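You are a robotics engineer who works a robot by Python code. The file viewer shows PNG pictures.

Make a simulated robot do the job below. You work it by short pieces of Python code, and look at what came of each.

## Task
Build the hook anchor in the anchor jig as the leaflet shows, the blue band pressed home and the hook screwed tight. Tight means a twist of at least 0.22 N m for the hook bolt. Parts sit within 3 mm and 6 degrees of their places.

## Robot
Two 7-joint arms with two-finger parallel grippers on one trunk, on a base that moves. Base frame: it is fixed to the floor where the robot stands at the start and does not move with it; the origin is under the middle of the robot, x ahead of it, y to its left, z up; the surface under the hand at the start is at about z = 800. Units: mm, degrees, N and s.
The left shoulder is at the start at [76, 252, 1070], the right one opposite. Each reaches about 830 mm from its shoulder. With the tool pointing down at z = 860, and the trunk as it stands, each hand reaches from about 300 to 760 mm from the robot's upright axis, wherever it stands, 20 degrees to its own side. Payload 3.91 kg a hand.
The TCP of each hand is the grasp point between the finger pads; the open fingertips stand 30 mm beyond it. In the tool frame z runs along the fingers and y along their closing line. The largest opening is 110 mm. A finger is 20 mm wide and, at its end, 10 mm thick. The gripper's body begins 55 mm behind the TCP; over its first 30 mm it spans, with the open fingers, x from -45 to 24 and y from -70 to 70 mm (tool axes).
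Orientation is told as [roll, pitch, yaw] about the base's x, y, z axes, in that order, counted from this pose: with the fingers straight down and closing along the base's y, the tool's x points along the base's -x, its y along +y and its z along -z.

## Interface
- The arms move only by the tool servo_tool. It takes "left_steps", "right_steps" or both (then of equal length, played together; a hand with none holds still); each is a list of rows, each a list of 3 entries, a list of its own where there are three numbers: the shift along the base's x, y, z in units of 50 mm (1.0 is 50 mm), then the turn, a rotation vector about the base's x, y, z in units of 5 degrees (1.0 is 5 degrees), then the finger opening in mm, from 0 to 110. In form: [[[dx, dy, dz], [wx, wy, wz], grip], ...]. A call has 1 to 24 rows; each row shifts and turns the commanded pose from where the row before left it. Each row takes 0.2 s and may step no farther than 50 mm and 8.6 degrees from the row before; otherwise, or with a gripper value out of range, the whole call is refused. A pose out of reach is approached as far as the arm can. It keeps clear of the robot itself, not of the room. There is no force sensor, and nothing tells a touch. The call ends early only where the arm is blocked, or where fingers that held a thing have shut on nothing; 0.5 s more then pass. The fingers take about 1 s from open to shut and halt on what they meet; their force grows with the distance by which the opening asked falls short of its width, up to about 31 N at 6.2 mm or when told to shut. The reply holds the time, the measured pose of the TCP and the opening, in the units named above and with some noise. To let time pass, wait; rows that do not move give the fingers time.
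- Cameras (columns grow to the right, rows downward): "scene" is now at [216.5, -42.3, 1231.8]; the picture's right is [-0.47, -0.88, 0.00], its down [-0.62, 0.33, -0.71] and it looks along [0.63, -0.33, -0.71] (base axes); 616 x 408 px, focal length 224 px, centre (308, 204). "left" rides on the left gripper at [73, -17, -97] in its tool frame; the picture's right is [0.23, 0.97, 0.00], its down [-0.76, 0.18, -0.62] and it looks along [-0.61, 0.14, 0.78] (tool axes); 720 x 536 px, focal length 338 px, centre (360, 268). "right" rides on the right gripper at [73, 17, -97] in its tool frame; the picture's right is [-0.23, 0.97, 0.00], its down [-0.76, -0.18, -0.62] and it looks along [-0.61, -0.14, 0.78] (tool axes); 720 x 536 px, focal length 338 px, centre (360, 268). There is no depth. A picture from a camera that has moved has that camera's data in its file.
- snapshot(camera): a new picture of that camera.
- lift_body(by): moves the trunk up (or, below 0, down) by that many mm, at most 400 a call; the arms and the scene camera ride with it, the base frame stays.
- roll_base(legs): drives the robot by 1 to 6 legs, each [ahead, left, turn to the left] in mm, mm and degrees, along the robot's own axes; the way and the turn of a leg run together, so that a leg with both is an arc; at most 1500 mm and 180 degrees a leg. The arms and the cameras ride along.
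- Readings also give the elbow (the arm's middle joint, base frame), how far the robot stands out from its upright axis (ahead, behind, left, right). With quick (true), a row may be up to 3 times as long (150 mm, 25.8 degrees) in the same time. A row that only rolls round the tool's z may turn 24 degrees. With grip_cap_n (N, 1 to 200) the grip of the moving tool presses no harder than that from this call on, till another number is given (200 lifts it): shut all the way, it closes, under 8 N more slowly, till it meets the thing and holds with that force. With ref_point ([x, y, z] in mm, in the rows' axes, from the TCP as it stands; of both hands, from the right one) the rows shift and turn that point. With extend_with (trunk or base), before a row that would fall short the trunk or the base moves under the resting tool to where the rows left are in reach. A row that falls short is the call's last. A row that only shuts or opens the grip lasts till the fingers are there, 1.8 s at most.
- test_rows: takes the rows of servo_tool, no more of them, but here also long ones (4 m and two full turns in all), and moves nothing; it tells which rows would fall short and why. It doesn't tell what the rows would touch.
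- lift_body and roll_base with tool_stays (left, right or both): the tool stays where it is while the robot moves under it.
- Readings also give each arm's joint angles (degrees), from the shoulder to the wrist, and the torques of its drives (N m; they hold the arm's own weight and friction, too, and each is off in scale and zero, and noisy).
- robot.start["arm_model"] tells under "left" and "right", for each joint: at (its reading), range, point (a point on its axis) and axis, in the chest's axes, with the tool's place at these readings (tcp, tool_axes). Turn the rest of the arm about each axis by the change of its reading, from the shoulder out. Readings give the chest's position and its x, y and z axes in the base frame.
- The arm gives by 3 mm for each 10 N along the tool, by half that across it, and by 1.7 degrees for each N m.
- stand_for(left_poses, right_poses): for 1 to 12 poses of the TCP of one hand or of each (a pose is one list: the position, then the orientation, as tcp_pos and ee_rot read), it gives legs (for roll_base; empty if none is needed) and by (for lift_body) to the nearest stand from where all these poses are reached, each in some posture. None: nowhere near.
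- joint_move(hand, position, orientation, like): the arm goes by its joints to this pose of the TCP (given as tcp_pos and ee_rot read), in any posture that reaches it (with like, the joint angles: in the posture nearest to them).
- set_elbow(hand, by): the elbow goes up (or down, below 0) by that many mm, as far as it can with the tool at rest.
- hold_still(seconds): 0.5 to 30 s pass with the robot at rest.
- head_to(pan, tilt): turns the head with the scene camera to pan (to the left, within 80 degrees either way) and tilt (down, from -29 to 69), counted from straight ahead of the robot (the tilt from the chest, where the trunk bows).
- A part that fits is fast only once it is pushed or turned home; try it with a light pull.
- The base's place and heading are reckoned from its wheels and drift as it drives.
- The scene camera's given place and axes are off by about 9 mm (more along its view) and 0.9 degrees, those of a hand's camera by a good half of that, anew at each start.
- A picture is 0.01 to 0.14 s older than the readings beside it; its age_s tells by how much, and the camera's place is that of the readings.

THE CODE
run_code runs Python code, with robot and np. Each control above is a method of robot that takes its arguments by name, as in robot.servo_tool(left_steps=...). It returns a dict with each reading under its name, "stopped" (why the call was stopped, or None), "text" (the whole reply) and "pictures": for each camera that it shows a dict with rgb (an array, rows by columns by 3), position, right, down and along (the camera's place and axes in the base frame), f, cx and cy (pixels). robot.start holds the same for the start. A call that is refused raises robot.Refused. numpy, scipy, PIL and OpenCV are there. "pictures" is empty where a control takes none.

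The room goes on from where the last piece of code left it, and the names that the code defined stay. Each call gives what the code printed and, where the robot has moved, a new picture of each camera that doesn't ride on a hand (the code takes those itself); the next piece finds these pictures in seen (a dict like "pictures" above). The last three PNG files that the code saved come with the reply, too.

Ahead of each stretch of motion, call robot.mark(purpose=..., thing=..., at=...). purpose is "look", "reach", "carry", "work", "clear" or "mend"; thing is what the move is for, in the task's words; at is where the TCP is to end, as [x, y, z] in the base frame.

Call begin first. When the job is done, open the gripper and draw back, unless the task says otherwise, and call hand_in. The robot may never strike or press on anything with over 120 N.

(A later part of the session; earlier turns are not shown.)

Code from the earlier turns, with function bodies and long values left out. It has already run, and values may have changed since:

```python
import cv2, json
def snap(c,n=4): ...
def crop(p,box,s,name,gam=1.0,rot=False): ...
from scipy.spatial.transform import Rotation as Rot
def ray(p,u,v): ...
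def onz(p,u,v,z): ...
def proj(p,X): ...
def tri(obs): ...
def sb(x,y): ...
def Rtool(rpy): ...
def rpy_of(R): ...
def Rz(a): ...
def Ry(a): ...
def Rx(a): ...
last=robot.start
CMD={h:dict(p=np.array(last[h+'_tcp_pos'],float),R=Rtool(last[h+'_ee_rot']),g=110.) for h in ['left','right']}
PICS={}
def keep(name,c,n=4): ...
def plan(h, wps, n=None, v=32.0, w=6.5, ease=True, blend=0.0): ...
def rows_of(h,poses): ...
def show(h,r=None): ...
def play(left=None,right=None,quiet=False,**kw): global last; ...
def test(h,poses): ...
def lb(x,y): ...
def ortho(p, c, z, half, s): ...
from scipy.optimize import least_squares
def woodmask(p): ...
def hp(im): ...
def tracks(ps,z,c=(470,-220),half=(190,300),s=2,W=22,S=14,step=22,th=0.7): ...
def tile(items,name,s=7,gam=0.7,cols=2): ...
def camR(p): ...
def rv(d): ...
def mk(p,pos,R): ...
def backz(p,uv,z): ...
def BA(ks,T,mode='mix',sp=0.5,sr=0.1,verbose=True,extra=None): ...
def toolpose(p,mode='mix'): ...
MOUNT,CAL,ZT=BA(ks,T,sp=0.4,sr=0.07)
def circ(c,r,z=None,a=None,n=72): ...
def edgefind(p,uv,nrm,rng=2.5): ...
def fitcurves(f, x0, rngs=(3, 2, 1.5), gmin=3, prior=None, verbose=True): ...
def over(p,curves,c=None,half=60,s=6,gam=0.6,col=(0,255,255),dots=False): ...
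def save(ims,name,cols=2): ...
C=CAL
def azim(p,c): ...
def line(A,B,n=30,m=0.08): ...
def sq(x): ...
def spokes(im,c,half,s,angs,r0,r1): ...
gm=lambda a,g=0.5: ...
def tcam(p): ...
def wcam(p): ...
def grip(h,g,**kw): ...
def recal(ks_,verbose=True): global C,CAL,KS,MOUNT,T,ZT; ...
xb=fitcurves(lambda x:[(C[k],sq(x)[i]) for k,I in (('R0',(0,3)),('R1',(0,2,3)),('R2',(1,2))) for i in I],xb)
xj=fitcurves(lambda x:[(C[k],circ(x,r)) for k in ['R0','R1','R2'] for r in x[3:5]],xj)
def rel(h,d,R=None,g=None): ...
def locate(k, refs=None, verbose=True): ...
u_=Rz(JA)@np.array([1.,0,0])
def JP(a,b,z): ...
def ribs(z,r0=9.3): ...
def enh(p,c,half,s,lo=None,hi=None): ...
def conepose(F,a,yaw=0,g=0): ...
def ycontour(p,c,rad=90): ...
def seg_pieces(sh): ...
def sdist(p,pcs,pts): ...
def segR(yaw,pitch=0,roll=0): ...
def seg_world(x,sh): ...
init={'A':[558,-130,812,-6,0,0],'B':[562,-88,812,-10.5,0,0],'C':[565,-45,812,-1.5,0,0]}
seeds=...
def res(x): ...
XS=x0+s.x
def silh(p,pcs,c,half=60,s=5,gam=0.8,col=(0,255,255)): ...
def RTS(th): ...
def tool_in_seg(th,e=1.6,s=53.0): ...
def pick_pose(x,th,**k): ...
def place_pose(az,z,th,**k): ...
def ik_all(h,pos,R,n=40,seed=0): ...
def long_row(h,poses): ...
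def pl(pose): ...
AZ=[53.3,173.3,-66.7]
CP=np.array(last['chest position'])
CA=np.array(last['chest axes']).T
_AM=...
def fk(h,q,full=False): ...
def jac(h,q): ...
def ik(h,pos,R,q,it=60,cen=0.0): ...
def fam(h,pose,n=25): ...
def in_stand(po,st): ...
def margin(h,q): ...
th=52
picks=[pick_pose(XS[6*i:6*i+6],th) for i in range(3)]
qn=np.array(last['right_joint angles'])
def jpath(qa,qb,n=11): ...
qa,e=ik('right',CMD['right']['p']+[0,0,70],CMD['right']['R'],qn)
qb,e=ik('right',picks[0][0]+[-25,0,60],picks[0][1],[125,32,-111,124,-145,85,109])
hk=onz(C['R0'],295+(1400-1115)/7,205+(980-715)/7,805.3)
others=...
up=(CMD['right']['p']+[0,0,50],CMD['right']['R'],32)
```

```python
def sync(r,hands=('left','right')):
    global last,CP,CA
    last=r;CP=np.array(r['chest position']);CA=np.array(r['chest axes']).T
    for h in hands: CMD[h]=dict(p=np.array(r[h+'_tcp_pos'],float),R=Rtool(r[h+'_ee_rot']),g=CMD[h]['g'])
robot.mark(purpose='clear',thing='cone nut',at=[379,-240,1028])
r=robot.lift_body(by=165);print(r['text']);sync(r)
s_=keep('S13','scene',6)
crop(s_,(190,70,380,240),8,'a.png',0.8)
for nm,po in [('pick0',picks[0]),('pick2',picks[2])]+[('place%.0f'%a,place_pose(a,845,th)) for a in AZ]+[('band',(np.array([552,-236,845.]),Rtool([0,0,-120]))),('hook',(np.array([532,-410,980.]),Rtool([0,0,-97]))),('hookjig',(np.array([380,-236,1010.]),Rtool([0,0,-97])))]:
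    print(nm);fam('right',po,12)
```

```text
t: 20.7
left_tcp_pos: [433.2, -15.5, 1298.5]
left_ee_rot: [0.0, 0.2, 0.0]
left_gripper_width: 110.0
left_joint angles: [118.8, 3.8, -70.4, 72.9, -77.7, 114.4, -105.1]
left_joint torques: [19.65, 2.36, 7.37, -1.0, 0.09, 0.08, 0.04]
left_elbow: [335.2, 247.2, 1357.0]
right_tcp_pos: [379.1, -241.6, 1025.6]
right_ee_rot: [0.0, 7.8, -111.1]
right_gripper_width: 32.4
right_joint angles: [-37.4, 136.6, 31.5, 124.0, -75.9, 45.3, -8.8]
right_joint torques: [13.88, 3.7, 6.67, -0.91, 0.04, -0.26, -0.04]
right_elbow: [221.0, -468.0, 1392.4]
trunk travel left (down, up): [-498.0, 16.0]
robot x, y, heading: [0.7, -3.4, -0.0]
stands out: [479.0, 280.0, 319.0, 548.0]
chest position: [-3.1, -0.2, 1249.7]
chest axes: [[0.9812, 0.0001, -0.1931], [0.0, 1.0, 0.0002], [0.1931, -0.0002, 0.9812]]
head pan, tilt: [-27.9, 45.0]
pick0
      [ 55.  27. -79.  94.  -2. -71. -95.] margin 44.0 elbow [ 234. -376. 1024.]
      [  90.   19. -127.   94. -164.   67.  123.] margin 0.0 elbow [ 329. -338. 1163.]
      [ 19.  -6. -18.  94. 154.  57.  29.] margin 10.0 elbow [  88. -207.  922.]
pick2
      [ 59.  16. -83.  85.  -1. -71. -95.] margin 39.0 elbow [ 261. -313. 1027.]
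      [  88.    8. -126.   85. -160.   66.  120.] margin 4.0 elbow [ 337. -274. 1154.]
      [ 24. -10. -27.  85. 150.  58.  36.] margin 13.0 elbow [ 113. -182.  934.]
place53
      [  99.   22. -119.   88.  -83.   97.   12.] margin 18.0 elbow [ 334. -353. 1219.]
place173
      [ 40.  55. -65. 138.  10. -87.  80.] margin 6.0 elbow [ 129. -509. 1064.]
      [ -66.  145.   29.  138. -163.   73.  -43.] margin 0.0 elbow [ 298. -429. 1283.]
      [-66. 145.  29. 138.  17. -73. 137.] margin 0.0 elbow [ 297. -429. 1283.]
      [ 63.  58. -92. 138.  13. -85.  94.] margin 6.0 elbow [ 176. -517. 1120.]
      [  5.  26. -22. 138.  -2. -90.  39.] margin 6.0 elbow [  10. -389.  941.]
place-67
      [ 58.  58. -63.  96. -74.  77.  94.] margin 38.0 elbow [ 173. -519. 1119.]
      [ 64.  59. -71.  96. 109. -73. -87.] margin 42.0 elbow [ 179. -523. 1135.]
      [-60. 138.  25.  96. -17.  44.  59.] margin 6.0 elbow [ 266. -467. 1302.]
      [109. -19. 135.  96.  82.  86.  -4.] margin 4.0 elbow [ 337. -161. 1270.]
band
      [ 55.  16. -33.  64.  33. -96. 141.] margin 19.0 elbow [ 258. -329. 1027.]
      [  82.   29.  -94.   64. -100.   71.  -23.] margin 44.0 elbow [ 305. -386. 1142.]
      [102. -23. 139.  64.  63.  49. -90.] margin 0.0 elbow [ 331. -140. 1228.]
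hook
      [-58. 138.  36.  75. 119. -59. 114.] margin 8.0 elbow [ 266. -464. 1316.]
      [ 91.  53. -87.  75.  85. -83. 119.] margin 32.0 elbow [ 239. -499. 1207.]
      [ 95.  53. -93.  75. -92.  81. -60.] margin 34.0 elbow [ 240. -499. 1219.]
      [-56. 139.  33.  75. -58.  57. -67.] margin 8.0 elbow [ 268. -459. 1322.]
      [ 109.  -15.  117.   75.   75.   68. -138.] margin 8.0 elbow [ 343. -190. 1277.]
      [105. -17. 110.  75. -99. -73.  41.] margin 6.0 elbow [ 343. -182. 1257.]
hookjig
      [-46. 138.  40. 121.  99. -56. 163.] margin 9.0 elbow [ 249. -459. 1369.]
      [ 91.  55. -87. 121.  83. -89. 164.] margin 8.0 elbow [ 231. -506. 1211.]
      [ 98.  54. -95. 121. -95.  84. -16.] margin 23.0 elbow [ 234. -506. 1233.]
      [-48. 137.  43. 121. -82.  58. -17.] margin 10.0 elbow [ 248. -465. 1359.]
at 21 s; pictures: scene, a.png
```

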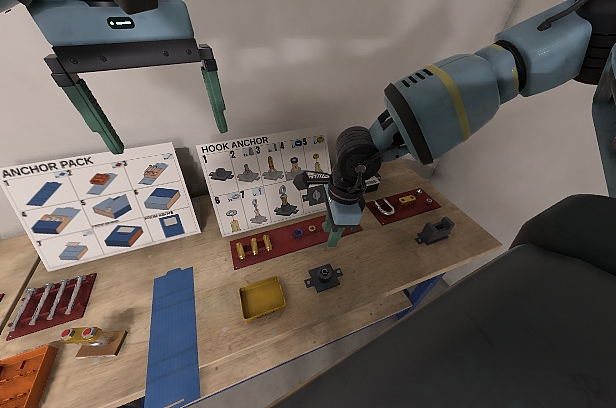

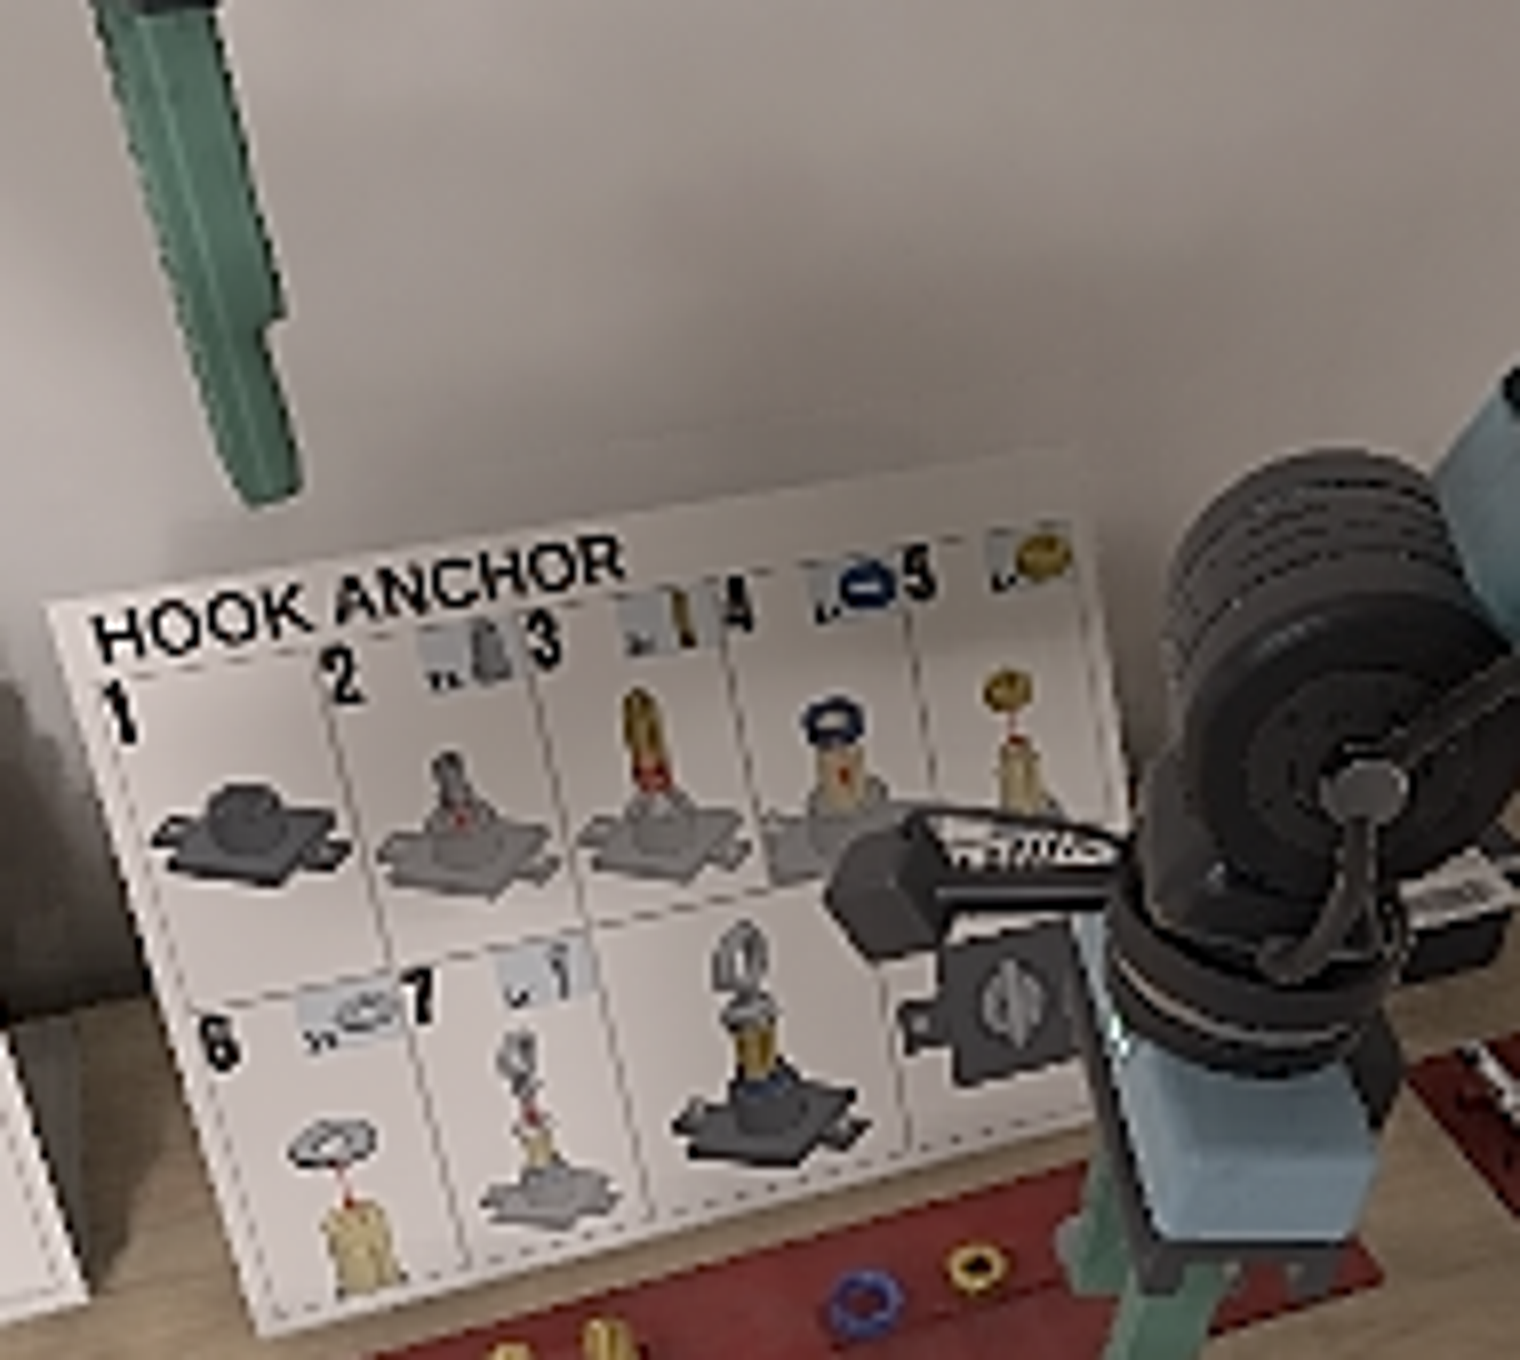

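```python
def nullscan(h,pose,q0,n=5,step=9):
    lim=_AM[h][3].copy();_AM[h][3][4]=[-400,400];_AM[h][3][6]=[-400,400]
    q0,e=ik(h,*pose,q0);out=[q0]
    for sg in (-1,1):
        q=q0.copy()
        for i in range(n):
            v=np.linalg.svd(jac(h,q)[2])[2][-1];v*=np.sign(v[2])*sg;q,e=ik(h,*pose,q+v*step*1.6)
            if e<0.5: out.append(q)
    _AM[h][3][:]=lim
    for q in sorted(out,key=lambda q:q[2]): print('    ',q.round(),fk(h,q,True)[2][3].round())
print('pick');nullscan('right',picks[0],[70,27,-100,94,5,-71,-85])
for z in (815,850): print('53',z);nullscan('right',place_pose(53.3,z,th),[99,22,-119,88,97,-97,-168],4)
print('173');nullscan('right',place_pose(173.3,830,th),[63,58,-92,138,13,-85,94],4)
qa=np.array(last['right_joint angles'])
pre=(picks[0][0]+[-25,3,75],picks[0][1])
qb,e=ik('right',*pre,[75,27,-95,100,5,-75,-85]);print(qb,e);jpath(qa,qb)
```

```text
pick
     [  99.   10. -143.   94.   22.  -63.  -43.] [ 346. -291. 1209.]
     [  94.   15. -135.   94.   19.  -65.  -51.] [ 338. -319. 1185.]
     [  88.   20. -126.   94.   15.  -67.  -59.] [ 326. -342. 1158.]
     [  82.   23. -117.   94.   12.  -69.  -66.] [ 311. -359. 1131.]
     [  76.   26. -107.   94.    8.  -70.  -73.] [ 294. -371. 1103.]
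     [ 69.  27. -98.  94.   5. -71. -81.] [ 276. -378. 1076.]
     [ 62.  27. -88.  94.   1. -72. -88.] [ 256. -379. 1050.]
     [ 55.  27. -79.  94.  -2. -71. -95.] [ 234. -376. 1024.]
     [  48.   25.  -69.   94.   -6.  -71. -102.] [ 212. -367. 1000.]
     [  41.   22.  -60.   94.  -10.  -70. -110.] [ 189. -353.  978.]
     [  35.   18.  -51.   94.  -13.  -69. -117.] [ 166. -334.  958.]
53 815
     [ 110.    7. -147.   85.  118.  -75. -175.] [ 349. -277. 1273.]
     [ 110.    8. -146.   85.  117.  -76. -175.] [ 349. -281. 1270.]
     [ 106.   13. -138.   85.  109.  -82. -172.] [ 346. -306. 1250.]
     [ 101.   17. -129.   85.  102.  -88. -170.] [ 341. -328. 1226.]
     [  96.   21. -120.   85.   95.  -95. -169.] [ 334. -345. 1201.]
     [  90.   23. -111.   85.   89. -101. -169.] [ 326. -357. 1174.]
     [  84.   25. -102.   85.   82. -108. -169.] [ 315. -365. 1147.]
     [  78.   25.  -93.   85.   76. -113. -171.] [ 304. -368. 1120.]
     [  76.   25.  -90.   85.   74. -115. -171.] [ 301. -368. 1114.]
53 850
     [ 116.    8. -147.   88.  120.  -76. -176.] [ 344. -280. 1304.]
     [ 114.   10. -144.   88.  118.  -78. -174.] [ 345. -290. 1297.]
     [ 110.   15. -136.   88.  110.  -84. -171.] [ 343. -316. 1275.]
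     [ 105.   19. -128.   88.  104.  -91. -169.] [ 340. -337. 1249.]
     [  99.   22. -119.   88.   97.  -98. -168.] [ 334. -354. 1222.]
     [  93.   25. -110.   88.   91. -104. -168.] [ 326. -366. 1194.]
     [  87.   26. -101.   88.   85. -110. -168.] [ 317. -373. 1165.]
     [  83.   27.  -94.   88.   81. -115. -168.] [ 310. -375. 1145.]
     [  82.   27.  -94.   88.   81. -115. -168.] [ 310. -375. 1144.]
173
     [  96.   49. -131.  136.   14.  -78.  118.] [ 251. -487. 1204.]
     [  88.   52. -122.  136.   14.  -80.  111.] [ 231. -500. 1179.]
     [  79.   55. -112.  136.   13.  -81.  105.] [ 212. -508. 1156.]
     [  71.   56. -103.  136.   12.  -82.  100.] [ 193. -513. 1135.]
     [ 62.  57. -93. 136.  11. -83.  95.] [ 175. -515. 1114.]
     [ 53.  57. -83. 136.  10. -84.  90.] [ 157. -515. 1094.]
     [ 44.  56. -73. 136.   9. -85.  84.] [ 139. -511. 1074.]
     [ 35.  54. -63. 136.   7. -86.  79.] [ 119. -505. 1053.]
     [ 27.  51. -54. 136.   6. -86.  72.] [  97. -494. 1030.]
[ 73.08  31.29 -94.59 108.8    9.93 -82.08 -84.02] 0.020461335450962122
0.0 tcp [ 378. -241. 1026.] dev 0.0 cam [ 411. -189. 1133.] elbow [ 223. -470. 1394.] wrist [ 369. -265. 1214.] [   0.    8. -111.]
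0.1 tcp [ 405. -284. 1050.] dev 56.0 cam [ 432. -269. 1170.] elbow [ 163. -516. 1390.] wrist [ 364. -350. 1224.] [  -1.   24. -124.]
0.2 tcp [ 431. -327. 1072.] dev 110.0 cam [ 436. -346. 1194.] elbow [ 108. -551. 1364.] wrist [ 344. -418. 1214.] [  -4.   42. -139.]
0.3 tcp [ 453. -369. 1083.] dev 158.0 cam [ 430. -414. 1196.] elbow [  67. -575. 1318.] wrist [ 321. -462. 1183.] [ -14.   57. -161.]
0.4 tcp [ 472. -402. 1075.] dev 192.0 cam [ 421. -459. 1173.] elbow [  46. -585. 1260.] wrist [ 308. -475. 1138.] [-36.  66. 165.]
0.5 tcp [ 488. -414. 1046.] dev 206.0 cam [ 419. -471. 1131.] elbow [  48. -581. 1198.] wrist [ 308. -456. 1090.] [-59.  64. 132.]
0.6 tcp [ 505. -393. 1004.] dev 199.0 cam [ 429. -447. 1085.] elbow [  72. -565. 1143.] wrist [ 322. -409. 1049.] [-63.  58. 118.]
0.7 tcp [ 520. -338.  961.] dev 172.0 cam [ 447. -389. 1048.] elbow [ 115. -537. 1101.] wrist [ 341. -341. 1025.] [-56.  53. 119.]
0.8 tcp [ 525. -261.  931.] dev 120.0 cam [ 465. -308. 1029.] elbow [ 169. -499. 1079.] wrist [ 356. -261. 1018.] [-44.  51. 129.]
0.9 tcp [ 516. -182.  916.] dev 57.0 cam [ 474. -218. 1027.] elbow [ 227. -452. 1080.] wrist [ 361. -179. 1025.] [-25.  51. 147.]
1.0 tcp [ 498. -124.  915.] dev 0.0 cam [ 469. -132. 1035.] elbow [ 280. -399. 1103.] wrist [ 353. -107. 1037.] [  0.  50. 173.]
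at 21 s; pictures: none, as the robot has not moved
```

```python
pre=(picks[0][0]+[-28,3,88],picks[0][1])
qb,e=ik('right',*pre,[70,30,-90,105,8,-80,-88]);print(qb,e)
robot.mark(purpose='reach',thing='first shield segment',at=[float(v) for v in picks[0][0]])
try:
    r=robot.joint_move(hand='right',position=[float(v) for v in pre[0]],orientation=[float(v) for v in rpy_of(pre[1])],like=[float(v) for v in qb])
    print(r['text']);sync(r,['right'])
    if not r['stopped']: CMD['right'].update(p=pre[0].copy(),R=pre[1].copy())
    p=keep('R14','right',6);w=locate('R14');crop(p,(0,0,720,536),2,'a.png',0.9)
except robot.Refused as ex: print('refused',ex)
```

```text
[ 70.3   31.9  -89.59 110.85   9.35 -84.27 -87.89] 0.0012582124000804996
refused it found no way there; nothing moved
at 21 s; pictures: scene
```

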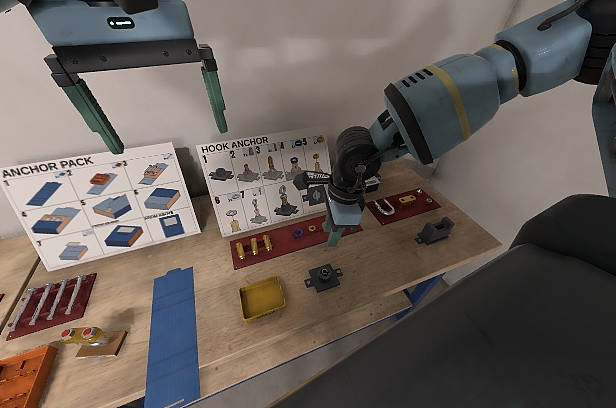

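```python
def jdev(qa,qb,n=21):
    Pp=np.array([fk('right',qa+(qb-qa)*u)[0] for u in np.linspace(0,1,n)]);pa,pb=Pp[0],Pp[-1];L=np.linalg.norm(pb-pa);d=(pb-pa)/L
    t=np.clip((Pp-pa)@d,0,L);return np.linalg.norm(Pp-pa-np.outer(t,d),axis=1).max(),min(pa[2],pb[2])-Pp[:,2].min(),np.linalg.norm(np.diff(Pp,axis=0),axis=1).sum()
for off in [(-28,3,88),(-28,-40,88),(-10,-60,100),(0,0,90),(-60,-40,90)]:
    for q0 in ([85,28,-110,105,15,-80,-70],[70,30,-90,105,8,-80,-88],[55,30,-70,105,0,-80,-100],[40,25,-50,105,-8,-80,-115]):
        qb,e=ik('right',picks[0][0]+off,picks[0][1],q0);print(off,qb.round(),np.round(jdev(qa,qb)))
```

```text
(-28, 3, 88) [  87.   29. -110.  111.   17.  -81.  -72.] [188.   3. 542.]
(-28, 3, 88) [ 70.  32. -90. 111.   9. -84. -88.] [207.   1. 581.]
(-28, 3, 88) [  55.   30.  -71.  111.    2.  -86. -102.] [217.   1. 606.]
(-28, 3, 88) [  40.   23.  -53.  111.   -7.  -85. -118.] [222.   4. 626.]
(-28, -40, 88) [  88.   36. -111.  114.   15.  -77.  -73.] [183.   1. 491.]
(-28, -40, 88) [ 70.  39. -90. 114.   9. -80. -89.] [203.   0. 530.]
(-28, -40, 88) [  54.   37.  -70.  114.    4.  -82. -103.] [213.   0. 555.]
(-28, -40, 88) [  38.   29.  -50.  114.   -4.  -82. -119.] [220.   0. 580.]
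(-10, -60, 100) [  90.   39. -111.  113.   17.  -73.  -76.] [191.   1. 484.]
(-10, -60, 100) [ 72.  42. -88. 113.  12. -77. -91.] [212.   0. 526.]
(-10, -60, 100) [  56.   39.  -68.  113.    7.  -79. -105.] [224.   0. 557.]
(-10, -60, 100) [  40.   31.  -48.  113.    0.  -80. -121.] [234.   0. 589.]
(0, 0, 90) [  88.   29. -109.  106.   19.  -76.  -75.] [201.   5. 567.]
(0, 0, 90) [ 72.  31. -89. 106.  11. -80. -90.] [223.   2. 610.]
(0, 0, 90) [  57.   29.  -70.  106.    4.  -82. -104.] [235.   2. 640.]
(0, 0, 90) [  43.   22.  -52.  106.   -5.  -82. -120.] [242.   4. 666.]
(-60, -40, 90) [  88.   38. -112.  120.   13.  -82.  -71.] [167.   0. 461.]
(-60, -40, 90) [ 69.  41. -91. 120.   7. -84. -87.] [183.   0. 493.]
(-60, -40, 90) [  52.   38.  -71.  120.    1.  -86. -101.] [192.   0. 513.]
(-60, -40, 90) [  35.   31.  -51.  120.   -6.  -85. -118.] [196.   0. 531.]
at 21 s; pictures: none, as the robot has not moved
```

```python
pre=(picks[0][0]+[-45,-15,80],picks[0][1])
qb,e=ik('right',*pre,[85,28,-110,105,15,-80,-70]);print(qb,e,jdev(qa,qb))
robot.mark(purpose='reach',thing='first shield segment',at=[float(v) for v in picks[0][0]])
try:
    r=robot.joint_move(hand='right',position=[float(v) for v in pre[0]],orientation=[float(v) for v in rpy_of(pre[1])],like=[float(v) for v in qb])
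    print(r['text']);sync(r,['right'])
    if not r['stopped']: CMD['right'].update(p=pre[0].copy(),R=pre[1].copy())
    p=keep('R14','right',6);w=locate('R14');crop(p,(0,0,720,536),2,'a.png',0.9)
except robot.Refused as ex: print('refused',ex)
```

```text
[  86.38   32.6  -111.27  114.47   14.46  -81.15  -70.93] 0.005078034274567107 (np.float64(177.50652319311243), np.float64(1.5556191873209855), np.float64(507.2220827727492))
refused it found no way there; nothing moved
at 21 s; pictures: scene
```

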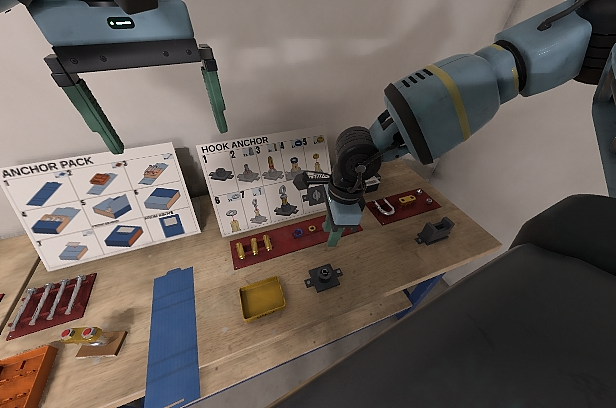

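```python
done=False
for off,q0 in [((-45,-15,80),[98,22,-128,112,20,-76,-55]),((-65,-40,85),[98,25,-128,118,18,-78,-55]),((-85,-60,100),[98,30,-125,122,18,-78,-58]),((-110,-80,120),[100,35,-122,128,15,-80,-60])]:
    pre=(picks[0][0]+off,picks[0][1])
    qb,e=ik('right',*pre,q0);print(off,qb,np.round(jdev(qa,qb)))
    try:
        r=robot.joint_move(hand='right',position=[float(v) for v in pre[0]],orientation=[float(v) for v in rpy_of(pre[1])],like=[float(v) for v in qb])
        print(r['text']);sync(r,['right']);done=True
        if not r['stopped']: CMD['right'].update(p=pre[0].copy(),R=pre[1].copy())
        p=keep('R14','right',6);crop(p,(0,0,720,536),2,'a.png',0.9);w=locate('R14');break
    except robot.Refused as ex: print('refused',ex)
```

```text
(-45, -15, 80) [ 100.65   25.36 -128.72  114.47   20.4   -76.49  -55.89] [156.   8. 507.]
refused it found no way there; nothing moved
(-65, -40, 85) [ 101.06   30.44 -129.81  120.27   17.38  -78.22  -55.89] [146.   6. 467.]
refused it found no way there; nothing moved
(-85, -60, 100) [ 100.77   36.55 -128.25  126.57   15.3   -80.8   -58.71] [140.   3. 424.]
refused it found no way there; nothing moved
(-110, -80, 120) [ 101.15   43.   -127.13  133.93   13.73  -83.68  -61.55] [132.   0. 381.]
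t: 26.6
left_tcp_pos: [431.7, -13.6, 1299.9]
left_ee_rot: [0.0, -0.1, 0.0]
left_gripper_width: 110.0
left_joint angles: [119.3, 3.9, -70.7, 73.2, -77.4, 114.2, -104.9]
left_joint torques: [19.57, 2.57, 7.15, -1.44, 0.0, -0.03, -0.06]
left_elbow: [333.9, 244.3, 1358.6]
right_tcp_pos: [413.7, -207.4, 959.9]
right_ee_rot: [-0.2, 50.3, 173.2]
right_gripper_width: 32.4
right_joint angles: [99.4, 44.0, -125.0, 134.1, 13.2, -84.1, -63.2]
right_joint torques: [13.29, 0.5, 6.97, 2.87, -0.76, -0.56, -0.06]
right_elbow: [274.3, -464.5, 1219.8]
trunk travel left (down, up): [-498.0, 16.0]
robot x, y, heading: [0.6, -3.4, -0.0]
stands out: [477.0, 280.0, 320.0, 542.0]
chest position: [-1.5, -0.5, 1248.9]
chest axes: [[0.9809, 0.0, -0.1946], [0.0, 1.0, 0.0], [0.1946, 0.0, 0.9809]]
head pan, tilt: [-27.9, 45.0]
R14 n 208 med 0.05 tp [ 412.66 -206.07  959.87] -cmd [-0.12  0.48 -0.08] -read [-1.04  1.33 -0.03] rpy [ -0.27  50.18 173.21]
at 27 s; pictures: scene, a.png
```

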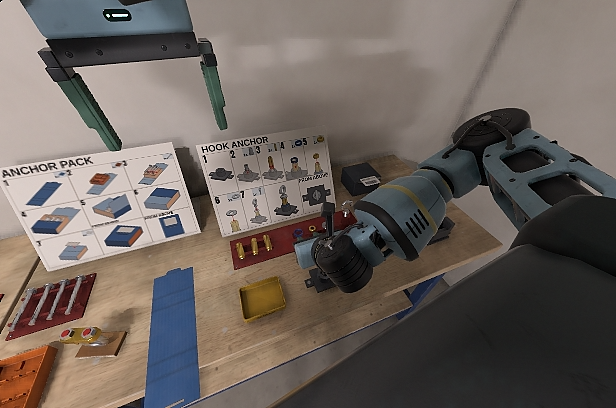

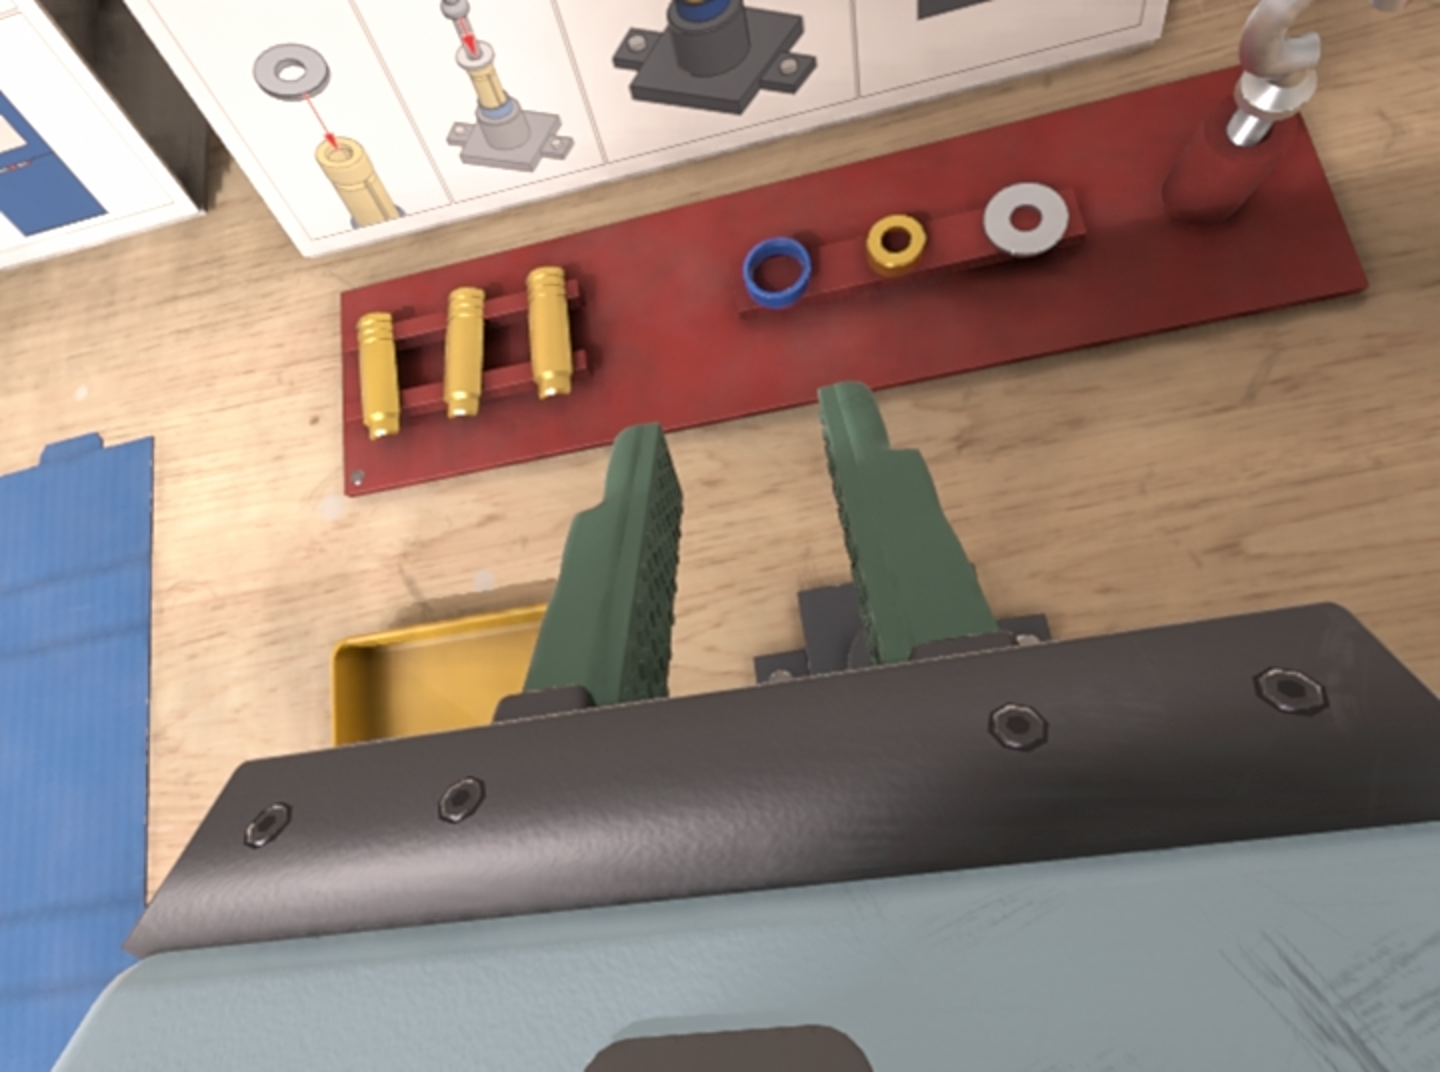

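```python
pk=picks[0]
print(long_row('right',[(*pk,28),(pk[0]+[-10,0,70],pk[1],0),(*place_pose(53.3,860,th),0),(*place_pose(53.3,812,th),0)]))
r=play(right=plan('right',[(pk[0]+[-18,0,42],pk[1],29),(pk[0]+[-6,0,16],pk[1],29)],v=30,blend=0.8))
p=keep('R15','right',6);w=locate('R15')
recal(['R0','R1','R2','R3','R4','R6','R10','R12','R14','R15','L0'])
crop(p,(0,0,720,536),2,'a.png',0.9)
```

```text
every row is in reach
right t 28.4 stop None pos [516.4, -126.6, 856.1] err [-0.39 -0.06  0.15] rot [-0.2, 50.3, 173.4] rerr [ 0.12 -0.11  0.2 ] g 29.2
   q [87.5, 22.7, -121.4, 97.8, 14.6, -70.6, -62.3] tq [17.26, 0.64, 7.55, 1.33, -0.67, -0.5, -0.08] elbow [322.4, -357.6, 1155.5]
R15 n 42 med 0.05 tp [ 515.62 -125.3   855.18] -cmd [-1.16  1.25 -0.77] -read [-0.78  1.3  -0.92] rpy [ -0.14  50.16 173.32]
mix cost 144.9 med px 0.027 fing 1.4 R [ 2.25 -5.18 -1.84  0.18  0.48 -0.22] L [-3.99 -1.67  1.64 -0.12 -0.15  0.23] z,w,e,t [-0.49 -0.32  0.9  -0.18]
    R0 412 [-0.06 -0.16  0.48  0.03 -0.01 -0.04]
    R1 235 [ 0.38 -0.11 -0.84 -0.    0.08 -0.06]
    R2 155 [-0.23  0.07  0.11  0.02 -0.01 -0.02]
    R3 86 [ 0.04 -0.97 -0.92 -0.04 -0.04  0.17]
    R4 68 [ 0.04  0.42  1.05  0.04 -0.01 -0.08]
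    R6 104 [ 0.3   0.    0.37 -0.   -0.02 -0.04]
    R10 95 [-0.22 -0.15  0.19 -0.01 -0.01 -0.01]
    R12 81 [ 1.16 -0.33  0.05  0.   -0.04  0.02]
    R14 193 [-0.47  0.6  -0.2   0.08  0.04 -0.  ]
    R15 44 [-0.38  0.82 -0.16  0.01  0.1  -0.02]
    L0 185 [-0.58 -0.2  -0.15  0.02  0.02 -0.01]
at 28 s; pictures: scene, a.png
```

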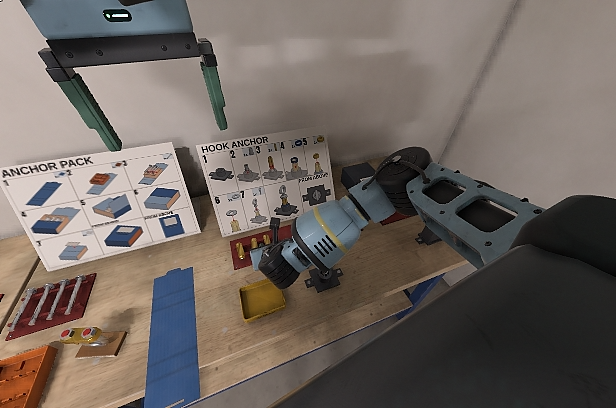

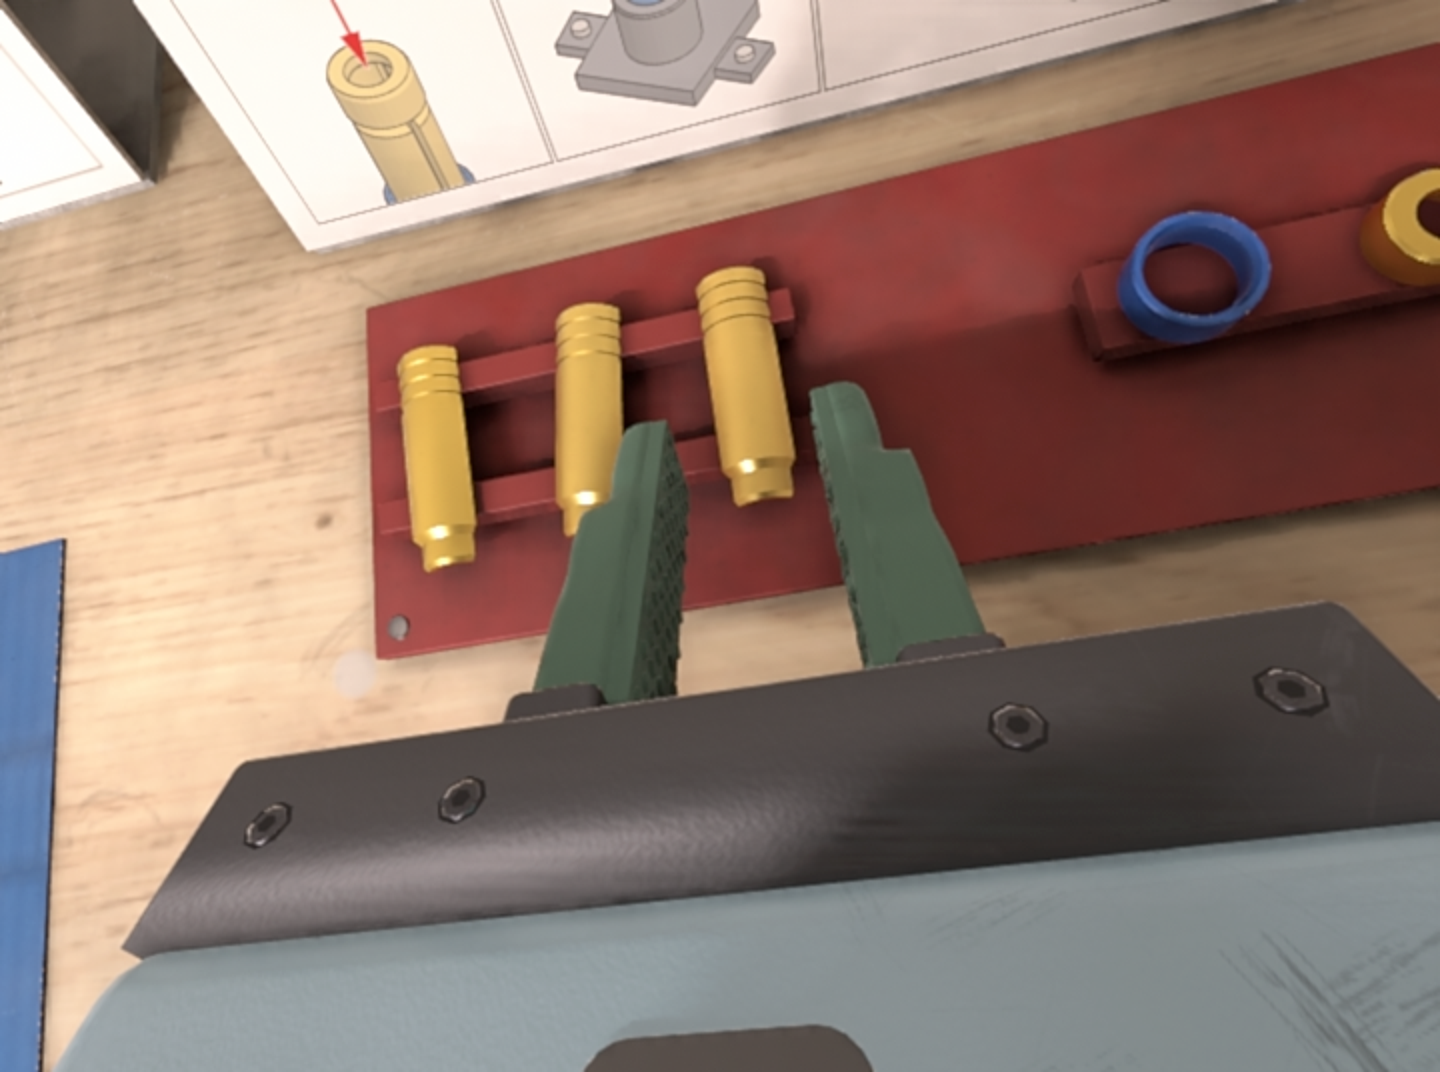

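```python
xb=fitcurves(lambda x:[(C[k],sq(x)[i]) for k,I in (('R0',(0,3)),('R1',(0,2,3)),('R2',(1,2))) for i in I],xb)
xj=fitcurves(lambda x:[(C[k],circ(x,r)) for k in ['R0','R1','R2'] for r in x[3:5]],xj)
xc=fitcurves(lambda x:[(C['R12'],circ(x,r,ZT+38)) for r in x[2:4]],[*xb[:2],5.7,7.4],rngs=(2,1.2,1))
views={'A':['R1','R2','R3','R4','L0','R14','R15'],'B':['R1','L0','R2','R3','R14','R15'],'C':['R1','L0','R14','R15']}
CT={}
for n in 'ABC':
    for k in views[n]:
        o=ycontour(C[k],seeds.get((n,k),np.array(init[n][:3])+[0,0,9]))
        if len(o): CT[n,k]=o[0][o[1]][::2]
x0=XS.copy()
s=least_squares(lambda d:res(x0+d),np.zeros(24),loss='soft_l1',f_scale=0.3,max_nfev=30);XS=x0+s.x;SH=XS[18:].copy();print(XS.reshape(4,6),np.median(np.abs(s.fun)),ZT)
J3=np.array([xb[0],xb[1],0.])
W=sum([seg_world(XS[6*i:6*i+6],XS[18:]) for i in range(3)],[])
def rail(a,z=None): return np.array([JP(a,110,ZT+16),JP(a,220,ZT+16)])
xr=fitcurves(lambda x:[(C[k],line(JP(x[0]+da,b0,x[1]),JP(x[0]+da,b1,x[1]))) for k,da,b0,b1 in [('R3',0,137,153),('R4',0,137,153),('R3',35.5,137,153),('R2',8,137,153),('R1',8,140,153),('R15',8,180,198),('R14',8,140,153)] if da<20],[148.3,ZT+16])
print([ (XS[6*i:6*i+3]-J3)@u_-xr[0]+30 for i in range(3)])
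save([silh(C['R15'],W,(558,-95,820),half=110,s=4),over(C['R15'],[rail(xr[0]),rail(xr[0]+8)],c=(558,-95,820),half=110,s=4)],'a.png')
```

```text
fit [ 380.16 -236.24  806.76   -6.78   34.88] med 0.15 n 190
fit [ 380.1  -236.24  830.58   11.17   20.04] med 0.2 n 387
fit [ 380.1  -236.19    5.61    7.79] med 0.19 n 118
[[ 562.19 -131.38  811.96   -6.7     2.37    1.85]
 [ 566.69  -89.65  811.93  -11.24    1.93   -1.05]
 [ 570.15  -45.83  812.07   -2.33    2.34    0.54]
 [  10.41    8.31   62.05    7.36   -0.77    6.36]] 0.25876370227122436 799.5147487323759
fit [147.98 816.92] med 0.18 n 176
[np.float64(50.56980758821473), np.float64(50.169015210790974), np.float64(48.49206055176393)]
at 28 s; pictures: a.png
```

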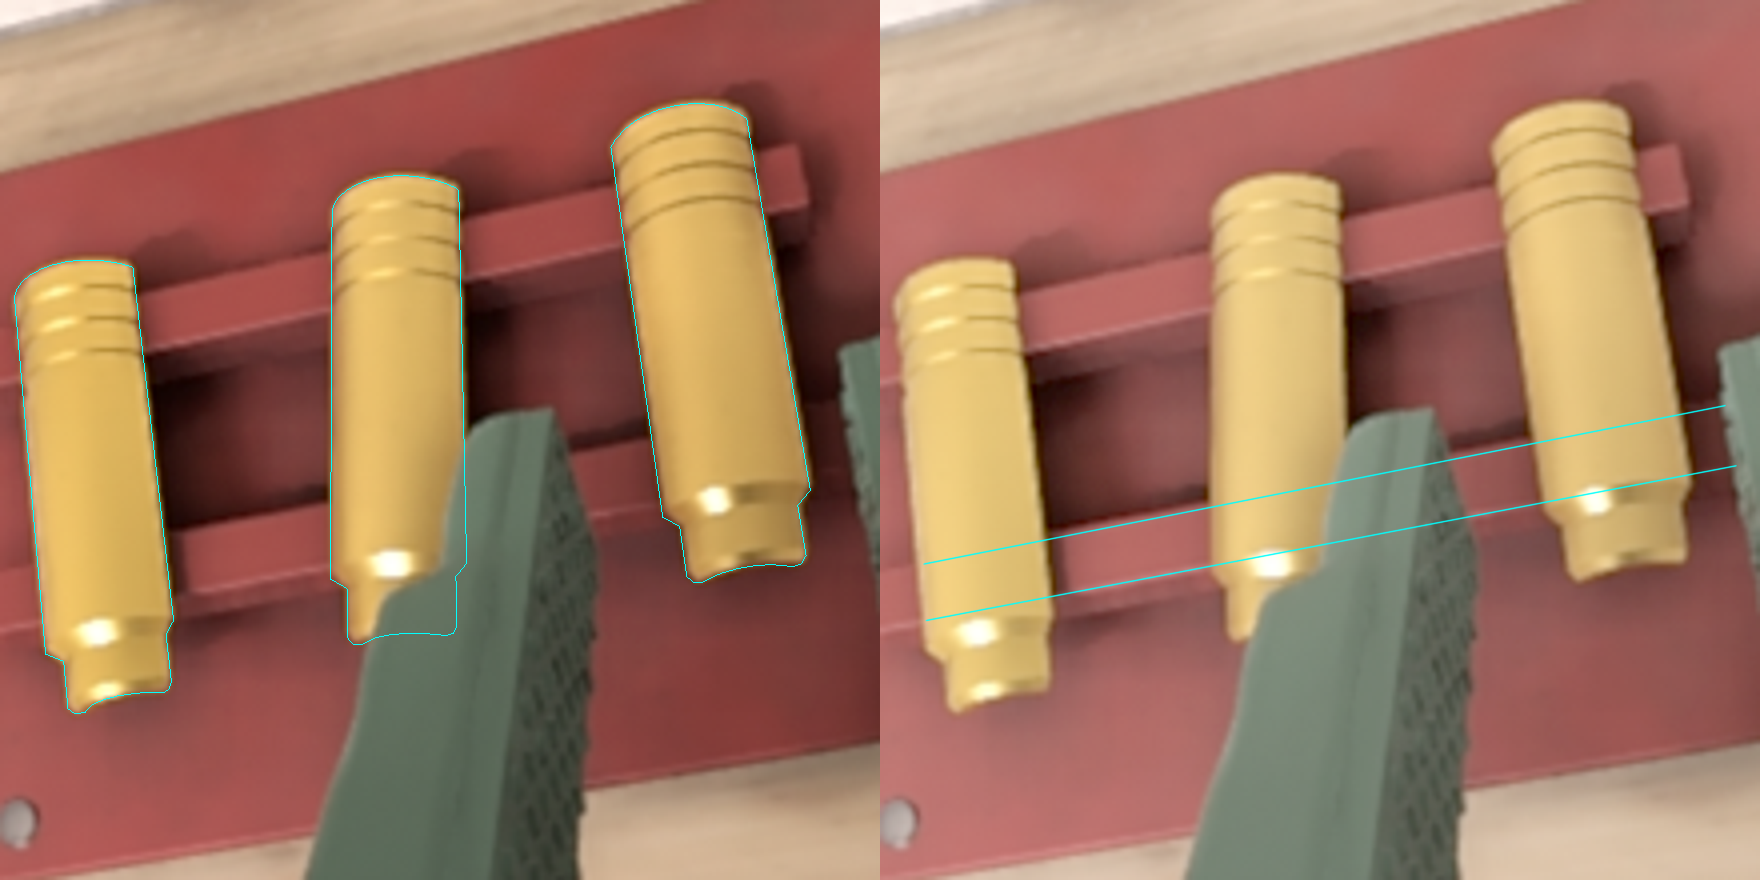

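```python
def res2(x):
    sh=x[18:24];W={n:seg_world(x[6*i:6*i+6],sh) for i,n in enumerate('ABC')}
    return np.r_[np.concatenate([sdist(C[k],W[n],CT[n,k])-x[24] for n,k in CT]),(x[[10,16]]-x[4])*3,x[[5,11,17]]*3,(x[[8,14]]-x[2])*3]
x0=np.r_[XS,0.1];x0[[2,8,14]]=811;x0[18:24]=[11,8.9,62,7.4,1.5,7];x0[[5,11,17]]=0
fr=[i for i in range(25) if i not in (5,11,17,18)]
def ex(d): x=x0.copy();x[fr]+=d;return x
s=least_squares(lambda d:res2(ex(d)),np.zeros(len(fr)),loss='soft_l1',f_scale=0.3,max_nfev=30);x_=ex(s.x);XS=x_[:24];SH=XS[18:].copy();print(XS.reshape(4,6),x_[24],np.median(np.abs(s.fun)))
ims=[]
for k in ['R1','R2','R3','R4','R14','R15']:
    c=(560,-95);hf=(40,65);sc=6;im=gm(ortho(C[k],c,ZT+16,hf,sc),0.7).copy()
    for a in (148.3,156.3):
        q=[(int((c[1]+hf[1]-X[1])*sc),int((c[0]+hf[0]-X[0])*sc)) for X in rail(a)];cv2.line(im,q[0],q[1],(0,255,255),1)
    ims.append(im)
save(ims,'a.png')
```

```text
[[ 562.15 -131.49  810.64   -6.67    1.96    0.  ]
 [ 566.7   -89.65  810.72  -11.28    1.87    0.  ]
 [ 570.2   -45.9   810.67   -2.48    2.02    0.  ]
 [  11.      8.94   62.05    7.54    2.01    8.14]] 0.41675317382513055 0.2570777072064466
at 28 s; pictures: a.png
```

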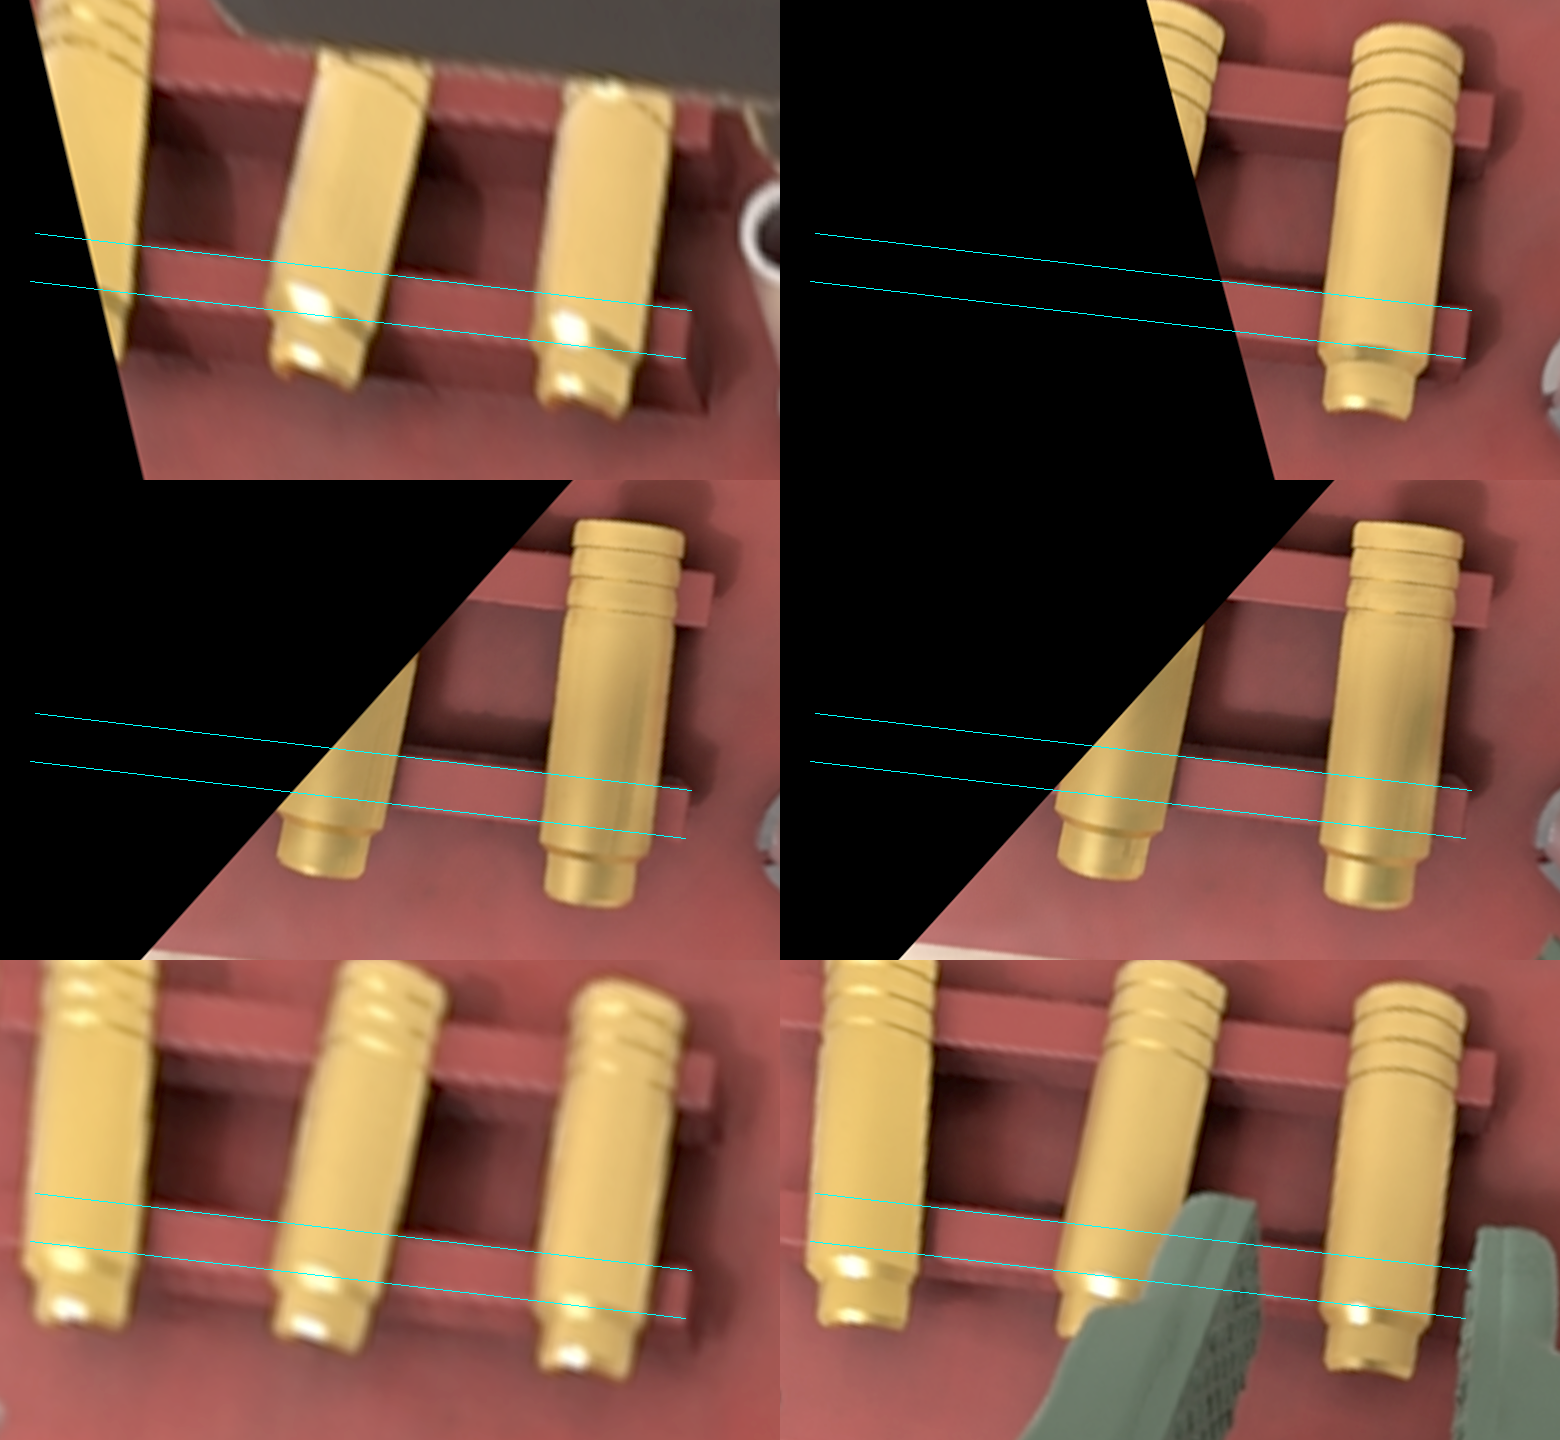

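```python
SH[5]=7.3
def seg_frame(i):
    x=XS[6*i:6*i+6];Rs=segR(x[3],1.95,0);return x[:3]-Rs@[0,0,30],Rs
def pick_pose(i,th=52,e=1.8,s=53.0):
    o,Rs=seg_frame(i);t,R=tool_in_seg(th,e,s);return o+Rs@t,Rs@R
def corner_in_seg(w,i):
    o,Rs=seg_frame(i);return Rs.T@(w['tp']+w['tR']@[-10,0,30]-o),np.degrees(Rot.from_matrix(Rs.T@w['tR']@RTS(52).T).as_rotvec())
b=C['R15']['tp']-PICS['R15']['cmdp'];print(b)
pk=pick_pose(0)
robot.mark(purpose='reach',thing='first shield segment',at=[float(v) for v in pk[0]])
r=play(right=plan('right',[(pk[0]-0.8*b,pk[1],25)],v=7))
p=keep('R16','right');w=locate('R16');print(corner_in_seg(w,0))
W=sum([seg_world(XS[6*i:6*i+6],SH) for i in range(3)],[])
save([silh(w,W,(548,-128,820),half=80,s=6)],'a.png',1)
```

```text
[-0.91  0.53 -0.21]
right t 29.5 stop None pos [523.9, -127.4, 840.6] err [ 0.26 -0.07  0.27] rot [-0.2, 50.3, 173.2] rerr [ 0.1  -0.26  0.02] g 25.3
   q [85.8, 21.8, -121.5, 94.2, 13.6, -68.5, -62.1] tq [16.65, 0.02, 6.95, 1.46, -0.68, -0.51, -0.03] elbow [322.0, -355.1, 1145.1]
R16 n 33 med 0.03 tp [ 522.58 -126.92  841.19] -cmd [-1.06  0.41  0.87] -read [-1.32  0.48  0.59] rpy [ -0.2   50.27 173.25]
(array([ 2.89,  0.02, 53.26]), array([ 0.07, -0.22, -0.13]))
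at 29 s; pictures: scene, a.png
```

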